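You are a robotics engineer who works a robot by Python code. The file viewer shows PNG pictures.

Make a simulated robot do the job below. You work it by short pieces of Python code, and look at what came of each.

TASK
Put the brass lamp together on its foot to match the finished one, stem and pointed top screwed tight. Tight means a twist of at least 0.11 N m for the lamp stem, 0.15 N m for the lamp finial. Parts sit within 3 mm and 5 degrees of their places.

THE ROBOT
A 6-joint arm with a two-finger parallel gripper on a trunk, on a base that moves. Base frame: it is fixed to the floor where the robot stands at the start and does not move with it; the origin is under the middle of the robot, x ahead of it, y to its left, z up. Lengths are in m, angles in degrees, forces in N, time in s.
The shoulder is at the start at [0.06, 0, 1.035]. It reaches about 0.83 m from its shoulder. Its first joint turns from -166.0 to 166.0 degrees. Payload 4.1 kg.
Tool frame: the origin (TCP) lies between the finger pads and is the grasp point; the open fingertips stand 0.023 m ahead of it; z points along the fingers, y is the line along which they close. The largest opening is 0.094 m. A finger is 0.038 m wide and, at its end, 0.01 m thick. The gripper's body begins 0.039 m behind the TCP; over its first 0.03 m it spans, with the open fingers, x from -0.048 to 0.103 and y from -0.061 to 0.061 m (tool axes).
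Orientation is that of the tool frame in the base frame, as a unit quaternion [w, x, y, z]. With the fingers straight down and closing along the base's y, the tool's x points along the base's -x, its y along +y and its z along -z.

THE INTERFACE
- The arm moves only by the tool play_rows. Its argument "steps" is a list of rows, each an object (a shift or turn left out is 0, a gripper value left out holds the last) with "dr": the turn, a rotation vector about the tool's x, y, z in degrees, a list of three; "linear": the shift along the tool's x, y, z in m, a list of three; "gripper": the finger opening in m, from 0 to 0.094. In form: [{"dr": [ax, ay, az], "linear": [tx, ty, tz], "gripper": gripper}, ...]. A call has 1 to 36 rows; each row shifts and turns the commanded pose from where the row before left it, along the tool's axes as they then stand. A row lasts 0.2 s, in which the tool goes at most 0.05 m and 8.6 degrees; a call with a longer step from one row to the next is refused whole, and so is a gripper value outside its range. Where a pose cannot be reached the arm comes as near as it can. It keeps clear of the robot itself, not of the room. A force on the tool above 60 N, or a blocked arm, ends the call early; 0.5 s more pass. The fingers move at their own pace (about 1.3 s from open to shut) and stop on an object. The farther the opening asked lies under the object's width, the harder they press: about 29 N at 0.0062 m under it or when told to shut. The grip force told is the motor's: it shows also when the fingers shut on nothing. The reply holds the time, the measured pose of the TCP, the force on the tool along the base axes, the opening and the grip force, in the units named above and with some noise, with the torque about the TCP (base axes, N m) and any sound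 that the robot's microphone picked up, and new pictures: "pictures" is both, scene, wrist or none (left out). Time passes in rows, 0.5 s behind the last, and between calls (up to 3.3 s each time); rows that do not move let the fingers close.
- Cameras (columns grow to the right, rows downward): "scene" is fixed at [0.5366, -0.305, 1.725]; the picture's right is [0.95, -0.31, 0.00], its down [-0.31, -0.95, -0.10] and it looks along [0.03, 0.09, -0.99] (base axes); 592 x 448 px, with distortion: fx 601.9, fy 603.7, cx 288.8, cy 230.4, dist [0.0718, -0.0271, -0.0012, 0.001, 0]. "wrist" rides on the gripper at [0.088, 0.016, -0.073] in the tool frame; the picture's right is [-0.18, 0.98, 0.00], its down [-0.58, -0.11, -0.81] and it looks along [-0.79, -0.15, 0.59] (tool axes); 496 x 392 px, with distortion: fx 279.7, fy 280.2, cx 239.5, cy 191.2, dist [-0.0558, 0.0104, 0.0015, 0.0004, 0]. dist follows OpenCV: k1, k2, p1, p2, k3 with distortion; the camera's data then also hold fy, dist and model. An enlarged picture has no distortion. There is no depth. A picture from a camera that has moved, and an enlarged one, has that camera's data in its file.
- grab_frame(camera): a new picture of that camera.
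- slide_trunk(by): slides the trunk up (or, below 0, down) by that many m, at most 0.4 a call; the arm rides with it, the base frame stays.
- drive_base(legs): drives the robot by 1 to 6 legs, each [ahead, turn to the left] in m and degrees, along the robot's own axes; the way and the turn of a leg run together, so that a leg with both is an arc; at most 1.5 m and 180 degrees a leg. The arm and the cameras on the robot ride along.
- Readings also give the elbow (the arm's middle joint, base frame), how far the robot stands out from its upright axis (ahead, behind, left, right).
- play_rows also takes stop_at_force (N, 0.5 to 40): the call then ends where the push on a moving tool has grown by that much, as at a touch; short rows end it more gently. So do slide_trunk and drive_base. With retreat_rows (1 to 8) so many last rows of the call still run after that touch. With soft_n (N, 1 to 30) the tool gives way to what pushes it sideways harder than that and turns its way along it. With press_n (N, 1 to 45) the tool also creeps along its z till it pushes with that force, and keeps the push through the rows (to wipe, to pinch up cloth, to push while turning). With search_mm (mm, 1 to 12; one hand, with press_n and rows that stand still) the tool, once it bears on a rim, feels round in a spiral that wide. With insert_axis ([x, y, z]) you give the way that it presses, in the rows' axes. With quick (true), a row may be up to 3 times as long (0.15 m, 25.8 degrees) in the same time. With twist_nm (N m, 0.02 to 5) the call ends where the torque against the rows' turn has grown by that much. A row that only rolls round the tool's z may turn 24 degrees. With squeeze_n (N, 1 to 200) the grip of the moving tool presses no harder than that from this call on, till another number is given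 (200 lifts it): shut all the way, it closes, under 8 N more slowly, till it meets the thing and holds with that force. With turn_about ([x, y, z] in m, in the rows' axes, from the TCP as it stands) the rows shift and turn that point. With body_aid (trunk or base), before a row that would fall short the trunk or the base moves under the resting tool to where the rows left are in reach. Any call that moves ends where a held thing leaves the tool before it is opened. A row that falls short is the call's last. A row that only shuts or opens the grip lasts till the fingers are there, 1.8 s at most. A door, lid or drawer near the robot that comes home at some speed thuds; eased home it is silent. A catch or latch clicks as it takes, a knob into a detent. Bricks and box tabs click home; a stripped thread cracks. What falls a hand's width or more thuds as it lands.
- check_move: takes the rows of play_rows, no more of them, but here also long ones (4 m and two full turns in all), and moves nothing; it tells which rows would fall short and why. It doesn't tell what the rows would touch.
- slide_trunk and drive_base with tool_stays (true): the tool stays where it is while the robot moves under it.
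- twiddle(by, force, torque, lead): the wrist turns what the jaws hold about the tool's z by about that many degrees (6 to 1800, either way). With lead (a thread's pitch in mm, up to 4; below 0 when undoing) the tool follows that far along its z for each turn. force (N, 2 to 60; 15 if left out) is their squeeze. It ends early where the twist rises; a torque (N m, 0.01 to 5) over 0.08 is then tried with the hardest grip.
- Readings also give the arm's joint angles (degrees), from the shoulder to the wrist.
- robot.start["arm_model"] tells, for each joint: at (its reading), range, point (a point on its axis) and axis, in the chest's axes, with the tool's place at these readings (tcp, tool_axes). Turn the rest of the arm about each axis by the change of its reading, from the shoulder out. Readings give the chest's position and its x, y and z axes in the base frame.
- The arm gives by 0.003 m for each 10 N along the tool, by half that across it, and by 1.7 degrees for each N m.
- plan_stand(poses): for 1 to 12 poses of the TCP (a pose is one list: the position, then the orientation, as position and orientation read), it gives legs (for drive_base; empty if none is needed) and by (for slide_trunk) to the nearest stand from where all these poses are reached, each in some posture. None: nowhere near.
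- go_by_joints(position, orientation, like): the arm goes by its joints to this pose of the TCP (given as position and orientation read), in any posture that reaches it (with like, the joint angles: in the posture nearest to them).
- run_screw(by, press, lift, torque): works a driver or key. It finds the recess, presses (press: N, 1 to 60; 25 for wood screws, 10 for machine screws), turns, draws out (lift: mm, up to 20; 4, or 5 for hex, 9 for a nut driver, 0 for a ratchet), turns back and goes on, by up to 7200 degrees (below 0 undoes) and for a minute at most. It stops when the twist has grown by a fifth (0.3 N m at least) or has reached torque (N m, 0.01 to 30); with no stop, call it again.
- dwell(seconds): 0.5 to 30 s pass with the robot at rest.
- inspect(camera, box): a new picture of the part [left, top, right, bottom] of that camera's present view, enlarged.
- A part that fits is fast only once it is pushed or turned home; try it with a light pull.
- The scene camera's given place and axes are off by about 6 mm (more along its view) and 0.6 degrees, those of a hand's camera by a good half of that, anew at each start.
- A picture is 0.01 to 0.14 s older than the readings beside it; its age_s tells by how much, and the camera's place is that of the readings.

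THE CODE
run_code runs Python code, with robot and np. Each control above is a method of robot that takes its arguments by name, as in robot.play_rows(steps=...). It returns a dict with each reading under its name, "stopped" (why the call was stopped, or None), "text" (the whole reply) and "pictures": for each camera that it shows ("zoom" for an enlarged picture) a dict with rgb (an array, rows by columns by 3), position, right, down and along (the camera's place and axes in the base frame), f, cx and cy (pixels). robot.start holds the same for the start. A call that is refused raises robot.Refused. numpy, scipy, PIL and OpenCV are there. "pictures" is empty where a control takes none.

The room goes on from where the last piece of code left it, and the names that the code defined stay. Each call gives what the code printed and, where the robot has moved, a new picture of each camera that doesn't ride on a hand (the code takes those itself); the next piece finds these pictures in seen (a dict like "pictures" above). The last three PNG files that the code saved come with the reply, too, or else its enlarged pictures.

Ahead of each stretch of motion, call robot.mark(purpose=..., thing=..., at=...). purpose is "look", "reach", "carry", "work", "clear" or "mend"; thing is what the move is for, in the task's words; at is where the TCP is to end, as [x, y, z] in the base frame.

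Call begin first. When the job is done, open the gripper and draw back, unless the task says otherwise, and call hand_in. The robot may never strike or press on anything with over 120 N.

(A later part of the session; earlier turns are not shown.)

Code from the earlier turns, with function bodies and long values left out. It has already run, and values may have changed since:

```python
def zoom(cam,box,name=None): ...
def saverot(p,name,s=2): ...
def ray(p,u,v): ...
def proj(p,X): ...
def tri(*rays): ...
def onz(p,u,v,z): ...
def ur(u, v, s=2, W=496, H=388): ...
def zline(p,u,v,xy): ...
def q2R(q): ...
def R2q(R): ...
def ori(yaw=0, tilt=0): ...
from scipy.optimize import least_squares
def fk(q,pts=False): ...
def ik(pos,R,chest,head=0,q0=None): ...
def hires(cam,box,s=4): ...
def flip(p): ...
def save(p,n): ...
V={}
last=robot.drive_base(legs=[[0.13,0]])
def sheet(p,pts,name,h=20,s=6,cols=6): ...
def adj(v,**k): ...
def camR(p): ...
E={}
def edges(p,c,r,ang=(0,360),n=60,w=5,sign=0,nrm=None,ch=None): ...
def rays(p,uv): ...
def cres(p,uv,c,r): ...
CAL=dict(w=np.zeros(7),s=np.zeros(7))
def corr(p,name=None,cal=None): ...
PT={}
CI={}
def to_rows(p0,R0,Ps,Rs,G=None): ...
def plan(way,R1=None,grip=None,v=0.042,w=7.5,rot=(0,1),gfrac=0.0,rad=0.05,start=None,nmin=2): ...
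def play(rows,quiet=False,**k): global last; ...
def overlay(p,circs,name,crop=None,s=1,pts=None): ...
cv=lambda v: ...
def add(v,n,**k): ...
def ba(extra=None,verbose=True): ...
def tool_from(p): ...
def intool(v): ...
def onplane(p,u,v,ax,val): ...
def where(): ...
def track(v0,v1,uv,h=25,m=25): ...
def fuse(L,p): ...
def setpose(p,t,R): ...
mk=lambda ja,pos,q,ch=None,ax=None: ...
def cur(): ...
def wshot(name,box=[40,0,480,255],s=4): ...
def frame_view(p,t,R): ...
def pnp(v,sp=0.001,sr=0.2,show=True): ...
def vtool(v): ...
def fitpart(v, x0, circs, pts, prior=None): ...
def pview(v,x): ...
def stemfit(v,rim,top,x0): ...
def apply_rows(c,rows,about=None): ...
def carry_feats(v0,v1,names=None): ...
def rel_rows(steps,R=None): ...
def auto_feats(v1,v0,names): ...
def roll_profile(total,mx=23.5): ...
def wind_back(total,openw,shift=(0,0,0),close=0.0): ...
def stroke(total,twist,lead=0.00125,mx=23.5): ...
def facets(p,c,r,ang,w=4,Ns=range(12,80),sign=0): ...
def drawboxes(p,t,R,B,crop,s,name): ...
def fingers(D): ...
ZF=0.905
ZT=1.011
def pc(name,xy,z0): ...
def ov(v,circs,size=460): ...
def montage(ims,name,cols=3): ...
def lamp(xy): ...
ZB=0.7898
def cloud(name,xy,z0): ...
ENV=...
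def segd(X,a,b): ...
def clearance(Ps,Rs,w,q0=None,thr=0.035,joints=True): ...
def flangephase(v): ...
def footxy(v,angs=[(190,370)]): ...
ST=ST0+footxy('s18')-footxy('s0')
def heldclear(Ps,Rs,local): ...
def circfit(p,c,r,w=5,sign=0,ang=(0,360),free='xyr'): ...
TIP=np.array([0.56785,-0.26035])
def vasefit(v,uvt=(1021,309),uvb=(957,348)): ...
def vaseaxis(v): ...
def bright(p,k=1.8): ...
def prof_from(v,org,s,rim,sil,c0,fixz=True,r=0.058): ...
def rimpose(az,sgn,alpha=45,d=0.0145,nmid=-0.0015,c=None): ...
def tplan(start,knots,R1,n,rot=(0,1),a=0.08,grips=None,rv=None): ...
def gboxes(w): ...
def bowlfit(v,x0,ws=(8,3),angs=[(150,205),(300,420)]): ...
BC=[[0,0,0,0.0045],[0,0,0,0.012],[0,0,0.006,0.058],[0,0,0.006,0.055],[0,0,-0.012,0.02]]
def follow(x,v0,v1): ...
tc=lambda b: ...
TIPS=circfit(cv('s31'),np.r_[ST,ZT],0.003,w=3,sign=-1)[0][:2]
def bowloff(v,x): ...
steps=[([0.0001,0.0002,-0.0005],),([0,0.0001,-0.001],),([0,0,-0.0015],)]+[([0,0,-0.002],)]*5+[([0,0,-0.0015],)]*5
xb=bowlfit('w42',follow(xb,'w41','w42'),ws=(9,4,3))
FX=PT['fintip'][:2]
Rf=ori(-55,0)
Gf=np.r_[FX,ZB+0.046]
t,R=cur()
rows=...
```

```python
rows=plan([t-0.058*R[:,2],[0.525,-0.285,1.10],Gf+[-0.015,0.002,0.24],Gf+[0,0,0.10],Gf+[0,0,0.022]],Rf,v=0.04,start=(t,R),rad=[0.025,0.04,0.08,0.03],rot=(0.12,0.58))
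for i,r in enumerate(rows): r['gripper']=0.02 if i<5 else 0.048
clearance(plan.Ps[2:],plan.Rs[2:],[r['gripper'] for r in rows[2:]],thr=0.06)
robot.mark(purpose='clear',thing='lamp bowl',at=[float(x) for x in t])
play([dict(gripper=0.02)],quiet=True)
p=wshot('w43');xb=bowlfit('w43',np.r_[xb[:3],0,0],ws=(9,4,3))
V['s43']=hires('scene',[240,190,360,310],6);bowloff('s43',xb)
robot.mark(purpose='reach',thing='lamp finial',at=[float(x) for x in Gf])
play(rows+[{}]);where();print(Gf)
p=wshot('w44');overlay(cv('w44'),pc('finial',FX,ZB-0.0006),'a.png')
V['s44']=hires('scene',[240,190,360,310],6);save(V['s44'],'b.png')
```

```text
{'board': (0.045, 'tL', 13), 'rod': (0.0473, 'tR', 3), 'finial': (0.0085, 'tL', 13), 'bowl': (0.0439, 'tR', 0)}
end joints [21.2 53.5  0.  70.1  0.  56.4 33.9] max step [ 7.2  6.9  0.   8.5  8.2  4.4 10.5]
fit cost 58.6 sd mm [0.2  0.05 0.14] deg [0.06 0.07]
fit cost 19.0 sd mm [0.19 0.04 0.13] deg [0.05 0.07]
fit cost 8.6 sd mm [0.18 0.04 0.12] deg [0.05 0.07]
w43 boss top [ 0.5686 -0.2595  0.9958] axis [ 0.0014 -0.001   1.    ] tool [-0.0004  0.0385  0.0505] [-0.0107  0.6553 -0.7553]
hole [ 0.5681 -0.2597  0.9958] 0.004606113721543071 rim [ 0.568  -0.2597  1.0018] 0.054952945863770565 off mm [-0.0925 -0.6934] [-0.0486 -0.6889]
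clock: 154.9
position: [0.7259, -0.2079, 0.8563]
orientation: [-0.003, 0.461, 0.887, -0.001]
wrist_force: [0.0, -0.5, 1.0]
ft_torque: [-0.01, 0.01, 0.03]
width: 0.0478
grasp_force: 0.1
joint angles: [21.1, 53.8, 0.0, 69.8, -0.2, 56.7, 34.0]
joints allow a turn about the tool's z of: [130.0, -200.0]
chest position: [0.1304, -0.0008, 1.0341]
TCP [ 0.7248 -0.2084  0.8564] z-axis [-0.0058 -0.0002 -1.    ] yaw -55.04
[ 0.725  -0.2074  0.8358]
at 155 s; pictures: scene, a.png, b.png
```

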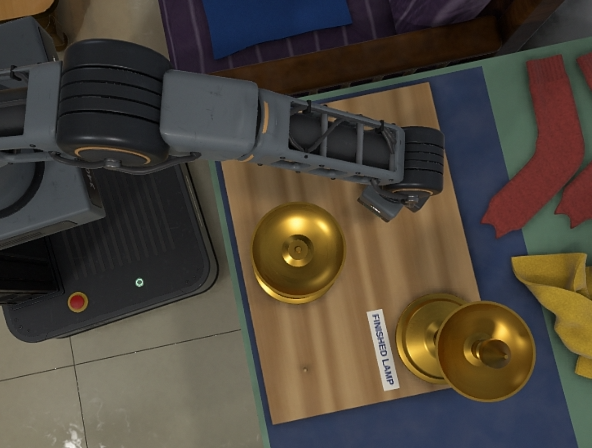

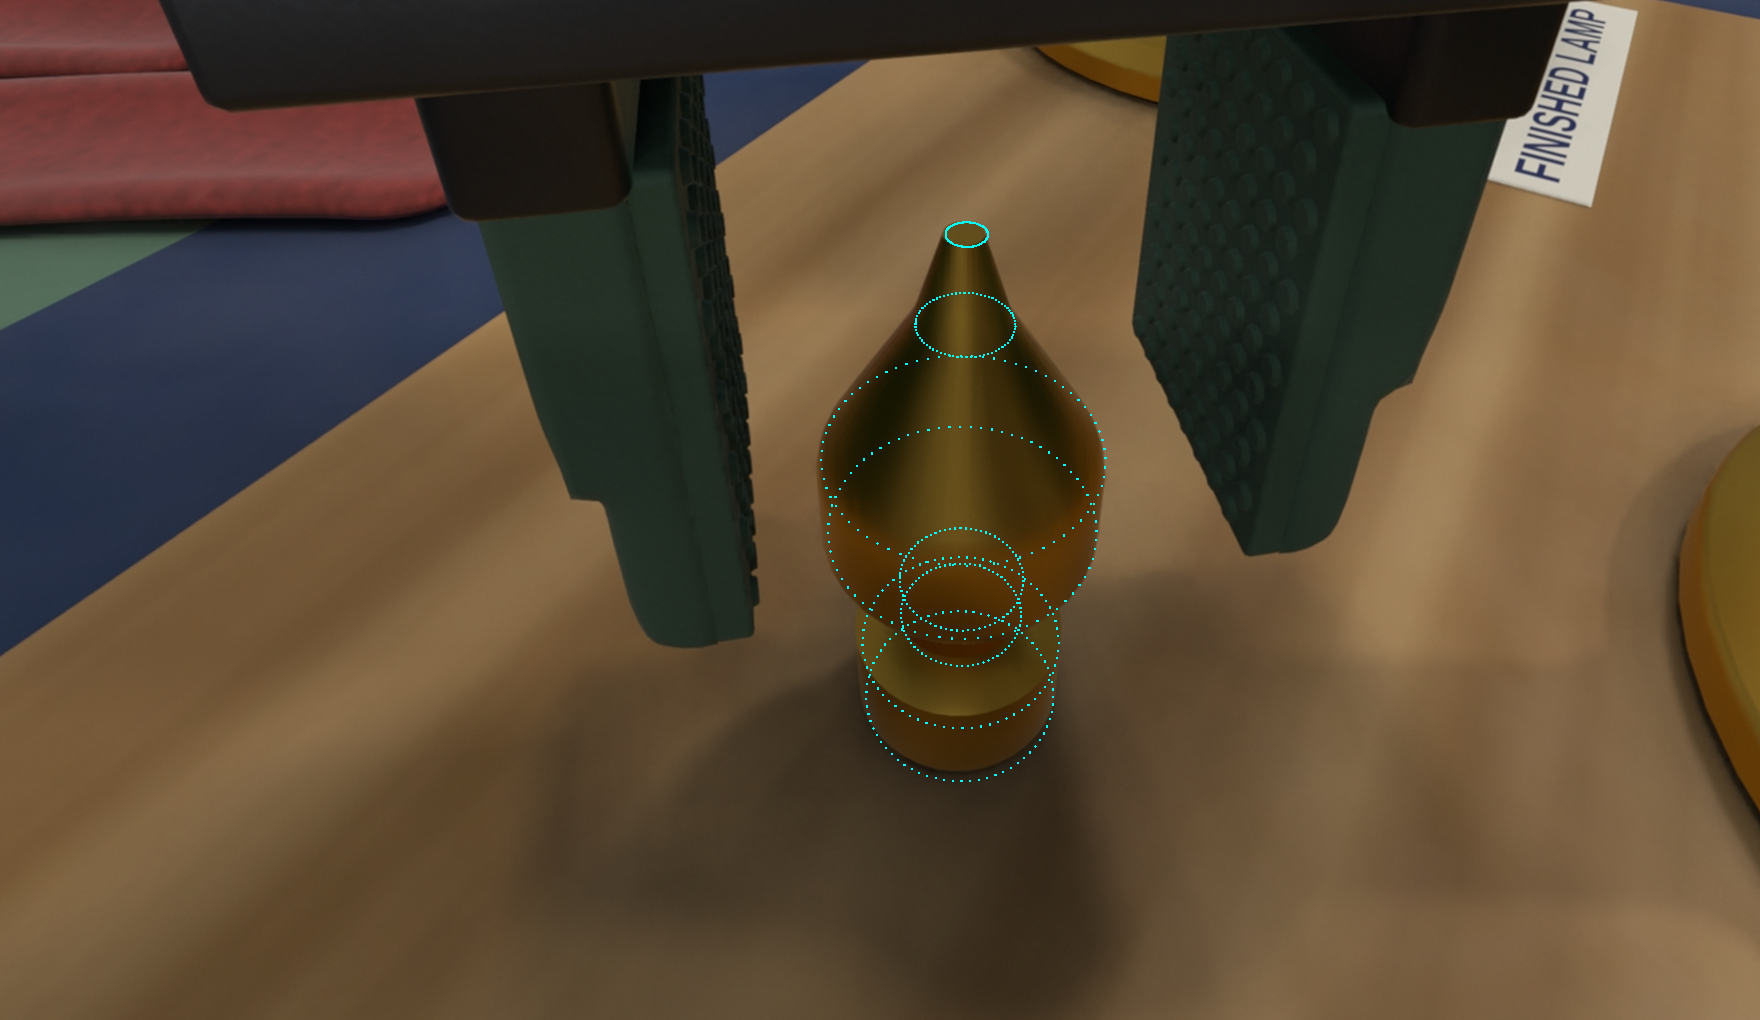

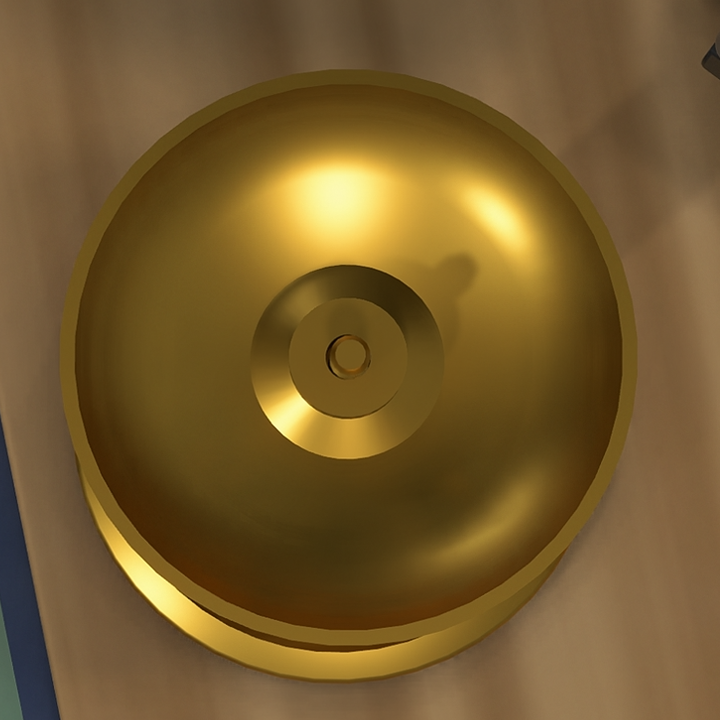

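```python
play(plan([Gf+[0,0,0.01],Gf],Rf,v=0.009,rad=0.006,grip=0.041)+[{}],quiet=True);where()
p=wshot('w45');im1=overlay(cv('w45'),pc('finial',FX,ZB-0.0006),None,crop=(700,40,1300,780))
play([dict(gripper=0.0),{}],quiet=True);print(last['width'],last['grasp_force'],last['wrist_force'],last['ft_torque'])
t,R=cur()
if 0.029<last['width']<0.034:
    robot.mark(purpose='carry',thing='lamp finial',at=[float(TIP[0]),float(TIP[1]),1.047])
    L=t+[0,0,0.032]
    play(plan([L],Rf,v=0.013,start=(t,R)));where()
p=wshot('w46');montage([im1,overlay(bright(cv('w46')),[],None,crop=(700,40,1300,780))],'a.png',2)
```

```text
TCP [ 0.7239 -0.2081  0.8346] z-axis [-0.0069 -0.0002 -1.    ] yaw -55.02
0.0307 28.9 [-0.4, 0.7, 1.1] [-0.04, -0.01, 0.01]
clock: 158.9
position: [0.7249, -0.2078, 0.8666]
orientation: [-0.003, 0.462, 0.887, -0.001]
wrist_force: [-0.3, 0.6, -2.7]
ft_torque: [0.01, -0.01, -0.02]
width: 0.0307
grasp_force: 28.7
joint angles: [21.1, 52.8, 0.0, 69.6, -0.2, 58.0, 34.0]
joints allow a turn about the tool's z of: [130.0, -200.0]
chest position: [0.1306, -0.0009, 1.0341]
TCP [ 0.725  -0.2083  0.8671] z-axis [-0.0072  0.0002 -1.    ] yaw -55.05
at 159 s; pictures: scene, a.png
```

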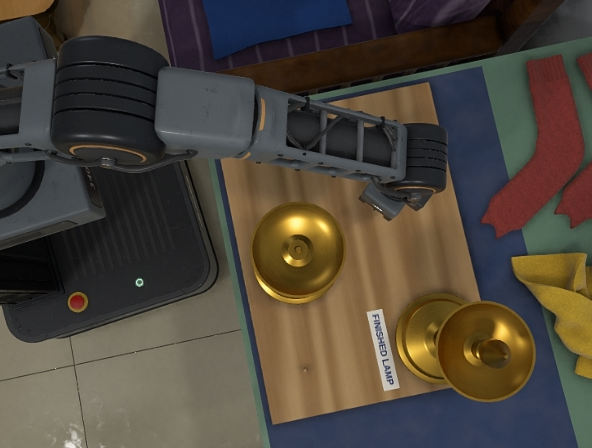

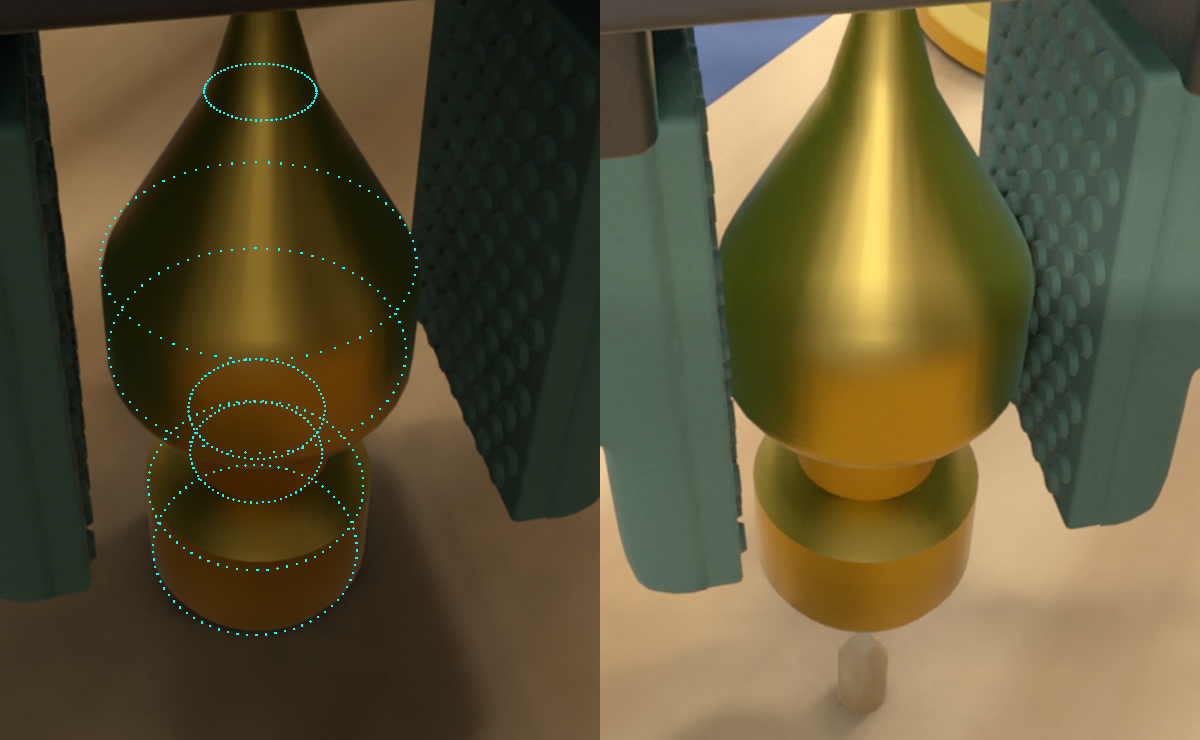

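```python
def ringfit(v,c,r,ang,w=6,sign=0,free='zr'):
    p=cv(v);c=np.array(c,float)
    for w_ in (w,3):
        e=edges(p,c,r,w=w_,n=80,sign=sign,ang=ang)
        if free=='zr':
            s=least_squares(lambda x:np.r_[cres(p,e,x[:3],x[3]),(x[:2]-c[:2])/0.0001],np.r_[c,r],loss='soft_l1',x_scale=1e-3);r=s.x[3];out=s.x[:3];c[2]=out[2]
        else:
            s=least_squares(lambda x:cres(p,e,x,r),c,loss='cauchy',f_scale=0.5,x_scale=1e-3);c=out=s.x
    return out,r
for v in ('w44','w45'):
    c,r=ringfit(v,np.r_[FX,ZB+0.014],0.013,(40,190),w=8,free='xyz');t,R=vtool(v);print(v,c,R.T@(c-t))
t,R=vtool('w46');c,r=ringfit('w46',t+R@[0,0,0.031],0.013,(40,190),w=8,free='xyz');fl=R.T@(c-t);print('w46',fl)
overlay(bright(cv('w46')),[[*c,0.013],[*(c+R[:,2]*0.013),0.013]],'a.png',crop=(800,420,1120,720),s=3)
print('tip',circfit(cv('s44'),np.r_[TIPS,ZT],0.003,w=2.5,sign=-1),TIPS);BO=bowloff('s44',np.r_[TIPS,0.9965,0,0])
ENV.pop('finial',None)
Rh=ori(35,0);Hf=np.r_[TIP,ZT+0.003+0.045+0.0005]
loc=(cloud('finial',FX,ZB)[::5]-Gf)@Rf
rows=plan([[0.715,-0.205,1.0],[0.66,-0.228,1.095],Hf+[0,0,0.034],Hf+[0,0,0.004]],Rh,v=0.03,w=8.5,start=(t,R),rad=[0.06,0.05,0.03],rot=(0.22,0.97))
print(len(rows));q=clearance(plan.Ps,plan.Rs,0.031,thr=0.06);heldclear(plan.Ps,plan.Rs,loc)
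rows+=rel_rows([([0,0,-0.0025],),([0,0,-0.0015],)],Rh)
```

```text
w44 [ 0.7255 -0.2076  0.8041] [0.0001 0.0013 0.0523]
w45 [ 0.725  -0.2078  0.803 ] [-0.0005  0.0012  0.0316]
w46 [0.0001 0.0004 0.0312]
tip (array([ 0.5681, -0.2605,  1.011 ]), np.float64(0.0030250429048745944)) [ 0.568  -0.2604]
hole [ 0.5681 -0.2598  0.9965] 0.004600805830111501 rim [ 0.568  -0.2598  1.0025] 0.054905542199761 off mm [-0.0609 -0.6483] [-0.0335 -0.6508]
18
{'board': (0.0596, 'tL', 0), 'rod': (0.0316, 'tL', 17), 'vase': (0.0585, 'tR', 17), 'bowl': (0.0413, 'rail', 5)}
end joints [ 34.6  17.6   0.   92.3   0.   70.1 -69.5] max step [ 2.   3.   0.   4.3  0.1  2.7 10.4]
held {'board': [37, 53, 75, 97, 119, 141, 162, 182, 202, 221, 237, 250, 257, 258, 258, 249, 233, 228], 'rod': [150, 146, 143, 142, 140, 136, 131, 123, 114, 105, 92, 78, 63, 48, 38, 28, 15, 10], 'vase': [145, 138, 130, 126, 123, 121, 119, 114, 108, 99, 92, 85, 77, 69, 66, 56, 41, 36], 'bowl': [145, 135, 121, 110, 99, 88, 77, 70, 63, 52, 44, 41, 44, 46, 50, 54, 42, 37]}
at 159 s; pictures: a.png
```

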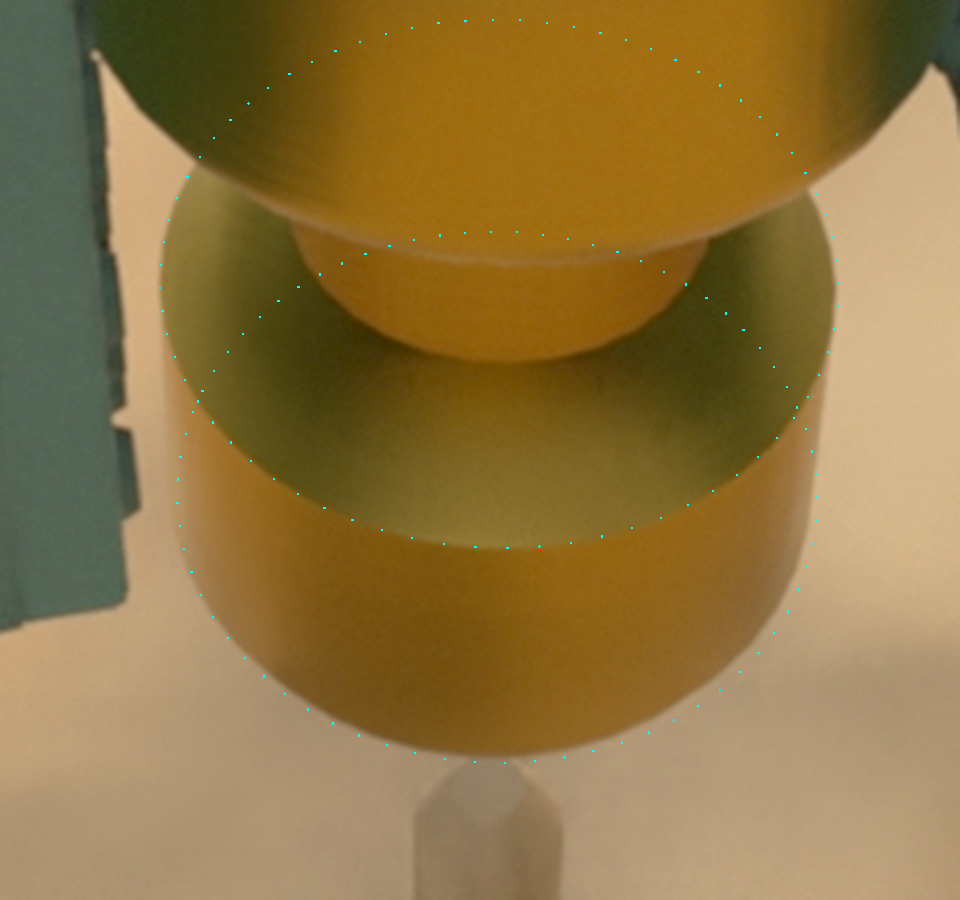

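```python
play(rows+[{}]);where();print(Hf)
TIP=TIP+[0.0001,-0.0001]
BW=TIP-BO
CI.update(b_rim=np.r_[BW,1.0025,0.055],b_cone=np.r_[BW,0.9845,0.020],b_foot=np.r_[BW,0.9885,0.012])
def finoff(v,ca):
    CAL.pop(v,None);E.pop(v,None)
    for w_ in (10,4):
        add(v,'b_rim',w=w_,ang=(ca-110,ca+110),n=100,sign=1);add(v,'b_cone',w=w_,ang=(ca-90,ca+90));add(v,'b_foot',w=min(w_,7),ang=(ca-70,ca+70));pnp(v,sr=0.08)
    t,R=vtool(v);c,r=ringfit(v,t+R@fl,0.013,(ca-75,ca+75),w=4,free='xyz')
    bot=t+R@(fl+[0,0.0002,0.014]);print('ring tool',R.T@(c-t),'bottom',bot,'offset mm',(TIP-bot[:2])*1e3,'z',bot[2]-ZT,'axis',R[:,2])
    overlay(cv(v),[CI['b_rim'],CI['b_cone'],CI['b_foot'],[*c,0.013],[*TIP,0.998,0.004]],'a.png');return TIP-bot[:2]
p=wshot('w47');c=finoff('w47',205)
```

```text
clock: 163.2
position: [0.5663, -0.259, 1.0596]
orientation: [0.002, -0.302, 0.953, 0.001]
wrist_force: [0.1, 0.5, -1.4]
ft_torque: [-0.01, -0.03, 0.04]
width: 0.0307
grasp_force: 28.9
joint angles: [34.6, 17.4, 0.0, 93.3, 0.2, 69.1, -70.0]
joints allow a turn about the tool's z of: [240.0, -100.0]
chest position: [0.1305, -0.0009, 1.0341]
TCP [ 0.5662 -0.2597  1.0595] z-axis [ 0.0046  0.0013 -1.    ] yaw 35.23
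[ 0.5678 -0.2604  1.0595]
Traceback (most recent call last):
  File "code88", line 13, in <module>
    p=wshot('w47');c=finoff('w47',205)
                     ~~~~~~^^^^^^^^^^^
  File "code88", line 9, in finoff
    add(v,'b_rim',w=w_,ang=(ca-110,ca+110),n=100,sign=1);add(v,'b_cone',w=w_,ang=(ca-90,ca+90));add(v,'b_foot',w=min(w_,7),ang=(ca-70,ca+70));pnp(v,sr=0.08)
    ~~~^^^^^^^^^^^^^^^^^^^^^^^^^^^^^^^^^^^^^^^^^^^^^^^^^
TypeError: add() got multiple values for argument 'n'
at 163 s; pictures: scene, 911_zoom.png, 912_zoom.png, 913_zoom.png
```

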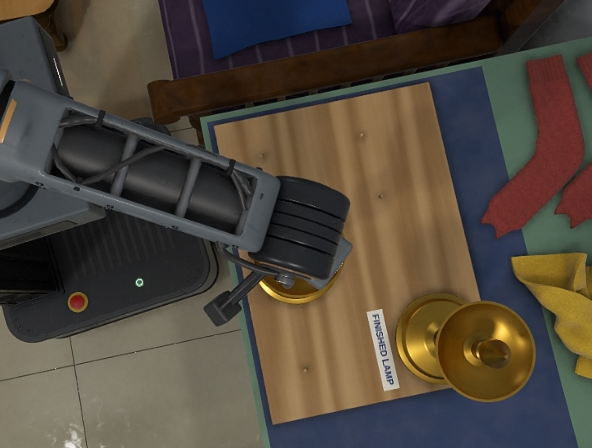

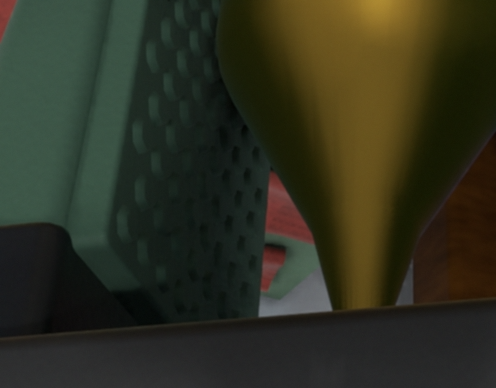

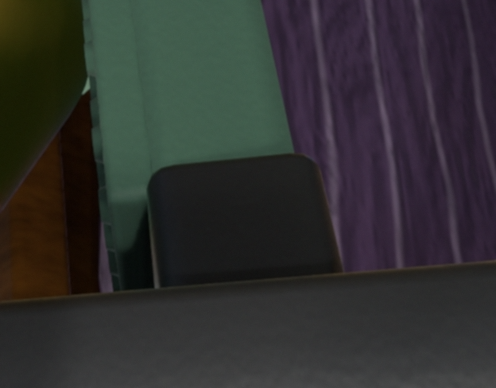

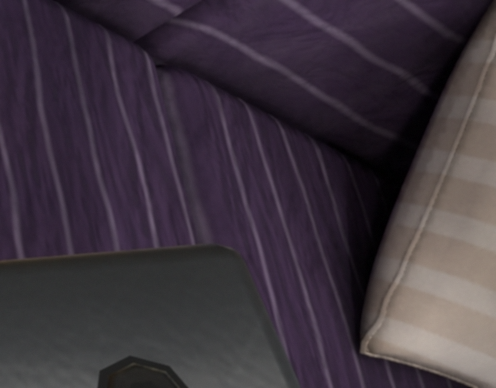

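```python
def finoff(v,ca):
    CAL.pop(v,None);E.pop(v,None)
    for w_ in (10,4):
        add(v,'b_rim',w=w_,ang=(ca-130,ca+130),sign=1);add(v,'b_cone',w=w_,ang=(ca-90,ca+90));add(v,'b_foot',w=min(w_,7),ang=(ca-70,ca+70));pnp(v,sr=0.08)
    t,R=vtool(v);c,r=ringfit(v,t+R@fl,0.013,(ca-75,ca+75),w=4,free='xyz')
    bot=t+R@(fl+[0,0.0002,0.014]);print('ring tool',R.T@(c-t),'bottom',bot,'offset mm',(TIP-bot[:2])*1e3,'z',bot[2]-ZT,'axis',R[:,2])
    overlay(cv(v),[CI['b_rim'],CI['b_cone'],CI['b_foot'],[*c,0.013],[*TIP,0.998,0.004]],'a.png');return TIP-bot[:2]
c=finoff('w47',205)
```

```text
pnp w47 [-0.24  0.13  0.59] [ 0.01 -0.02  0.  ] cost 6.1
pnp w47 [-0.23  0.14  0.58] [ 0.01 -0.01  0.  ] cost 4.0
ring tool [0.0001 0.0003 0.0314] bottom [ 0.5657 -0.2591  1.0149] offset mm [ 2.2386 -1.3918] z 0.0039367205726219545 axis [ 0.0048  0.0016 -1.    ]
at 163 s; pictures: a.png
```

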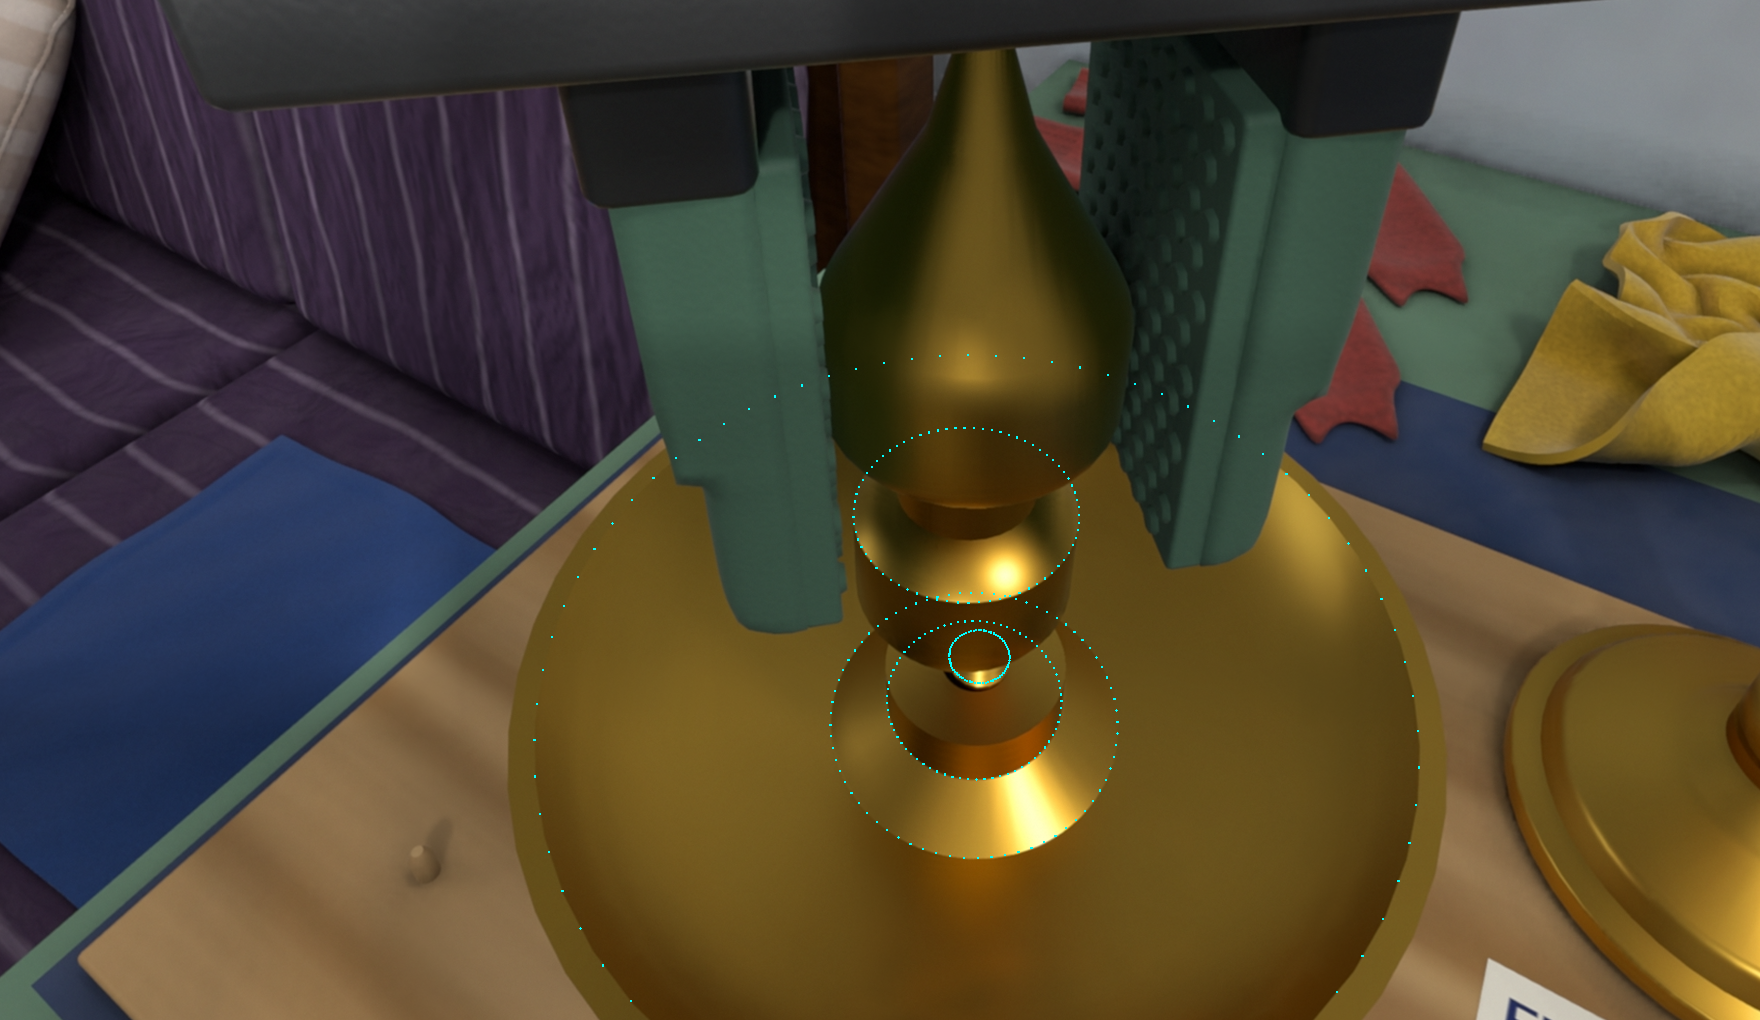

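```python
t,R=vtool('w47');w=np.degrees(np.cross(R[:,2],[0,0,-1]))*0.8
steps=[([c[0],c[1],-0.0006],w),([0,0,-0.0008],),([0,0,-0.001],),([0,0,-0.0015],)]+[([0,0,-0.002],)]*8
play(rel_rows(steps),stop_at_force=4);where()
p=wshot('w48');c=finoff('w48',205)
```

```text
clock: 165.0
position: [0.57, -0.2602, 1.0551]
orientation: [-0.001, -0.303, 0.953, 0.0]
wrist_force: [0.6, 0.1, -3.3]
ft_torque: [0.01, -0.01, -0.01]
width: 0.0307
grasp_force: 29.0
joint angles: [34.4, 18.3, 0.0, 92.9, -0.1, 68.9, -69.6]
joints allow a turn about the tool's z of: [240.0, -100.0]
chest position: [0.1306, -0.001, 1.0341]
stopped in row 6: the force on the tool changed by as much as was asked; the commanded pose now lies on the row's line, as far along as the tool got
TCP [ 0.5693 -0.2607  1.0544] z-axis [-0.0023 -0.0004 -1.    ] yaw 35.19
pnp w48 [-0.38  0.31  1.39] [ 0.01 -0.02 -0.  ] cost 8.3
pnp w48 [-0.36  0.31  1.4 ] [ 0.01 -0.01 -0.  ] cost 5.7
ring tool [0.0003 0.0004 0.0311] bottom [ 0.5684 -0.26    1.0106] offset mm [-0.4427 -0.4067] z -0.00038606092644588585 axis [-0.002  -0.0002 -1.    ]
at 165 s; pictures: scene, a.png
```

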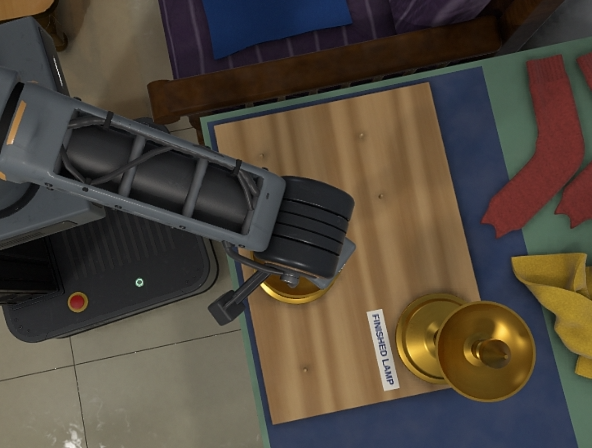

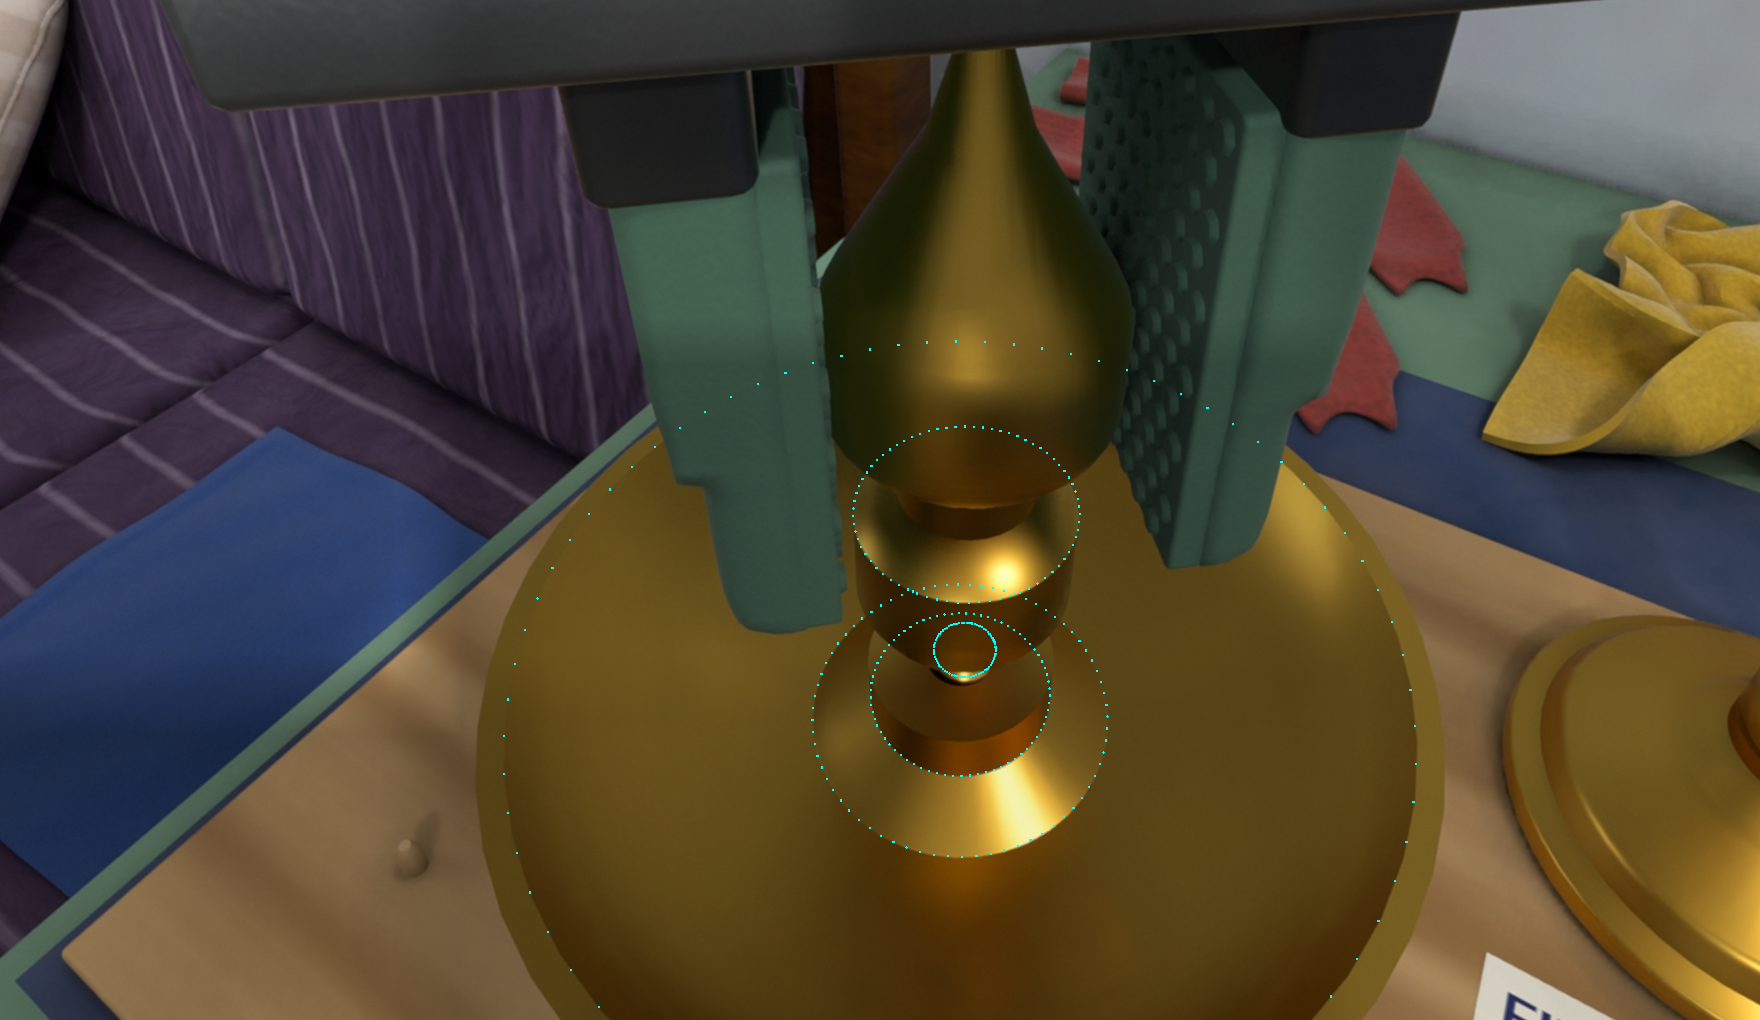

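```python
print(where())
print(last['text'])
```

```text
TCP [ 0.5693 -0.2607  1.0544] z-axis [-0.0023 -0.0004 -1.    ] yaw 35.19
(array([ 0.5693, -0.2607,  1.0544]), array([[-0.8173, -0.5762, -0.0023],
       [-0.5762,  0.8173, -0.0004],
       [ 0.0021,  0.001 , -1.    ]]))
clock: 165.0
position: [0.57, -0.2602, 1.0551]
orientation: [-0.001, -0.303, 0.953, 0.0]
wrist_force: [0.6, 0.1, -3.3]
ft_torque: [0.01, -0.01, -0.01]
width: 0.0307
grasp_force: 29.0
joint angles: [34.4, 18.3, 0.0, 92.9, -0.1, 68.9, -69.6]
elbow: [0.3002, -0.0741, 1.3203]
joints allow a turn about the tool's z of: [240.0, -100.0]
trunk travel left (down, up): [-0.465, 0.125]
robot x, y, heading: [0.1329, 0.0025, -0.2]
stands out: [0.491, 0.255, 0.268, 0.317]
chest position: [0.1306, -0.001, 1.0341]
chest axes: [[1.0, -0.0015, -0.0002], [0.0015, 1.0, 0.0001], [0.0002, -0.0001, 1.0]]
stopped in row 6: the force on the tool changed by as much as was asked; the commanded pose now lies on the row's line, as far along as the tool got
at 165 s; pictures: none, as the robot has not moved
```

```python
wshot('w49')
c=finoff('w49',205)
print(c)
```

```text
pnp w49 [-0.37  0.31  1.39] [ 0.01 -0.02 -0.  ] cost 9.2
pnp w49 [-0.37  0.32  1.42] [ 0.   -0.02 -0.  ] cost 5.3
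ring tool [0.0003 0.0004 0.031 ] bottom [ 0.5684 -0.26    1.0106] offset mm [-0.4359 -0.4098] z -0.0003742357744307423 axis [-0.0019 -0.0003 -1.    ]
[-0.0004 -0.0004]
at 165 s; pictures: a.png
```

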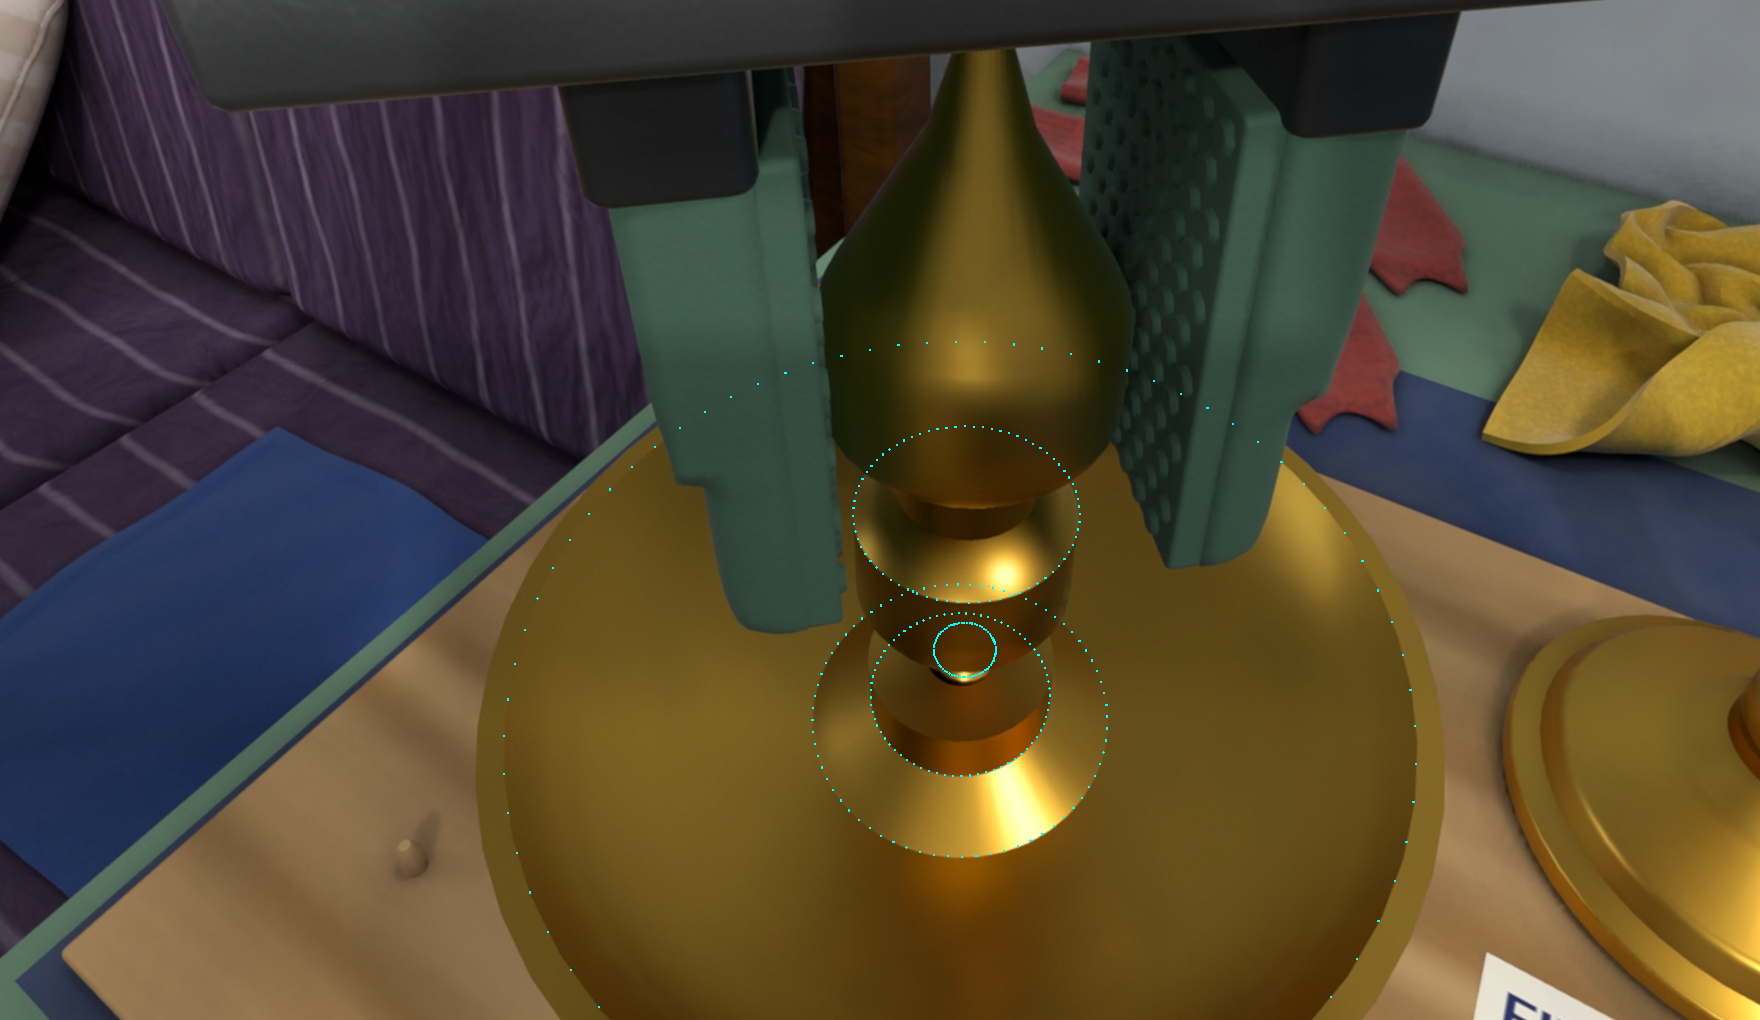

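```python
robot.mark(purpose='carry',thing='lamp finial',at=[0.5682,-0.2608,1.046])
rows=rel_rows([((-0.0006,-0.00045,0.0003),),((-0.0001,0,-0.0007),)]+[((0,0,-0.0015),)]*8)
play(rows,stop_at_force=6)
where()
wshot('w50');c=finoff('w50',205)
```

```text
clock: 167.6
position: [0.5687, -0.261, 1.046]
orientation: [-0.001, -0.302, 0.953, -0.002]
wrist_force: [-0.6, 0.6, -0.2]
ft_torque: [-0.08, -0.04, 0.0]
width: 0.0307
grasp_force: 29.4
joint angles: [34.4, 18.5, 0.0, 94.0, -0.2, 67.3, -69.6]
joints allow a turn about the tool's z of: [240.0, -100.0]
chest position: [0.1304, -0.0008, 1.0341]
stopped in row 10: the force on the tool changed by as much as was asked; the commanded pose now lies on the row's line, as far along as the tool got
TCP [ 0.5684 -0.2612  1.0464] z-axis [ 0.0009 -0.0044 -1.    ] yaw 35.19
pnp w50 [-0.55  0.75  0.92] [ 0.02 -0.03  0.  ] cost 9.9
pnp w50 [-0.52  0.77  0.89] [ 0.01 -0.02  0.  ] cost 6.0
ring tool [-0.0001  0.0001  0.0316] bottom [ 0.5675 -0.2603  1.0021] offset mm [ 0.4338 -0.1973] z -0.008903320535586401 axis [ 0.0013 -0.0043 -1.    ]
at 168 s; pictures: scene, a.png
```

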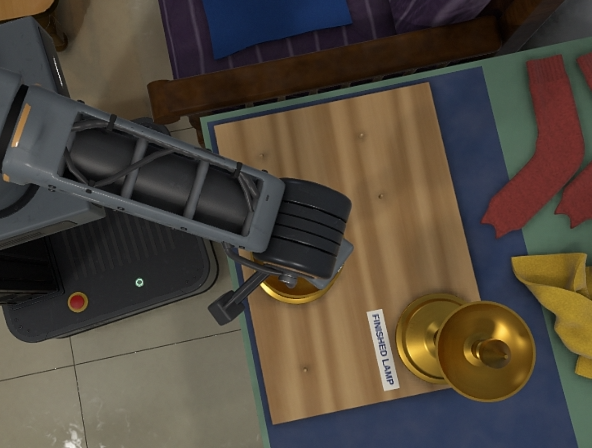

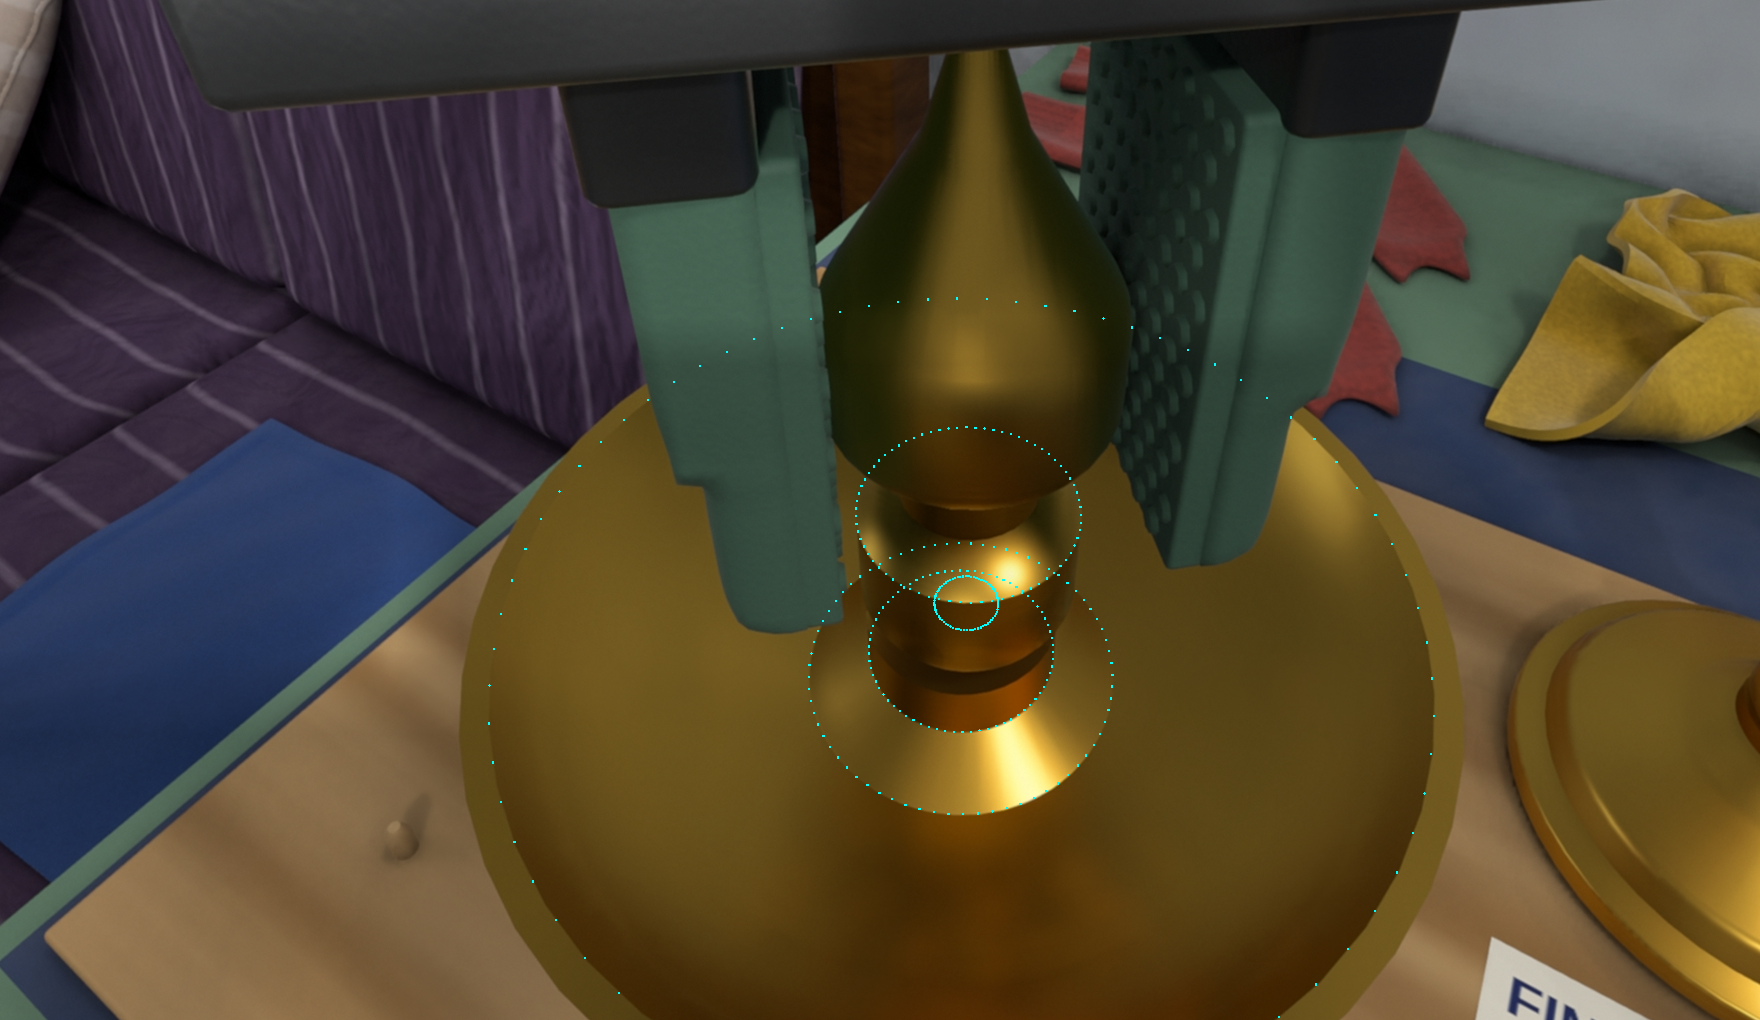

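```python
robot.mark(purpose='work',thing='lamp finial',at=[0.5684,-0.261,1.0415])
a=roll_profile(228)
rows=[dict(dr=[0,0,float(x)],linear=[0,0,float(0.00125*x/360+(0.00125 if i<2 else 0))]) for i,x in enumerate(a)]
play(rows,twist_nm=0.12)
where()
wshot('w51')
t,R=cur();yaw=np.degrees(np.arctan2(-R[1,0],-R[0,0]));print(yaw)
c=finoff('w51',yaw+170)
```

```text
clock: 170.1
position: [0.5691, -0.2599, 1.0469]
orientation: [-0.002, 0.994, -0.108, -0.001]
wrist_force: [1.1, 2.6, 4.2]
ft_torque: [0.29, 0.01, 0.03]
width: 0.0307
grasp_force: 29.1
joint angles: [34.5, 18.9, 0.0, 93.7, 0.2, 67.7, 157.8]
joints allow a turn about the tool's z of: [10.0, -330.0]
chest position: [0.1303, -0.0006, 1.0341]
TCP [ 0.5685 -0.2608  1.0456] z-axis [-0.0017  0.0043 -1.    ] yaw 167.56
167.55748819339556
pnp w51 [-0.12  0.14  0.88] [0.03 0.02 0.  ] cost 7.4
pnp w51 [-0.13  0.14  0.88] [0.04 0.01 0.  ] cost 6.8
ring tool [-0.0001 -0.      0.0318] bottom [ 0.5683 -0.261   1.0013] offset mm [-0.3029  0.5418] z -0.009676562822961143 axis [-0.0019  0.0049 -1.    ]
at 170 s; pictures: scene, a.png
```

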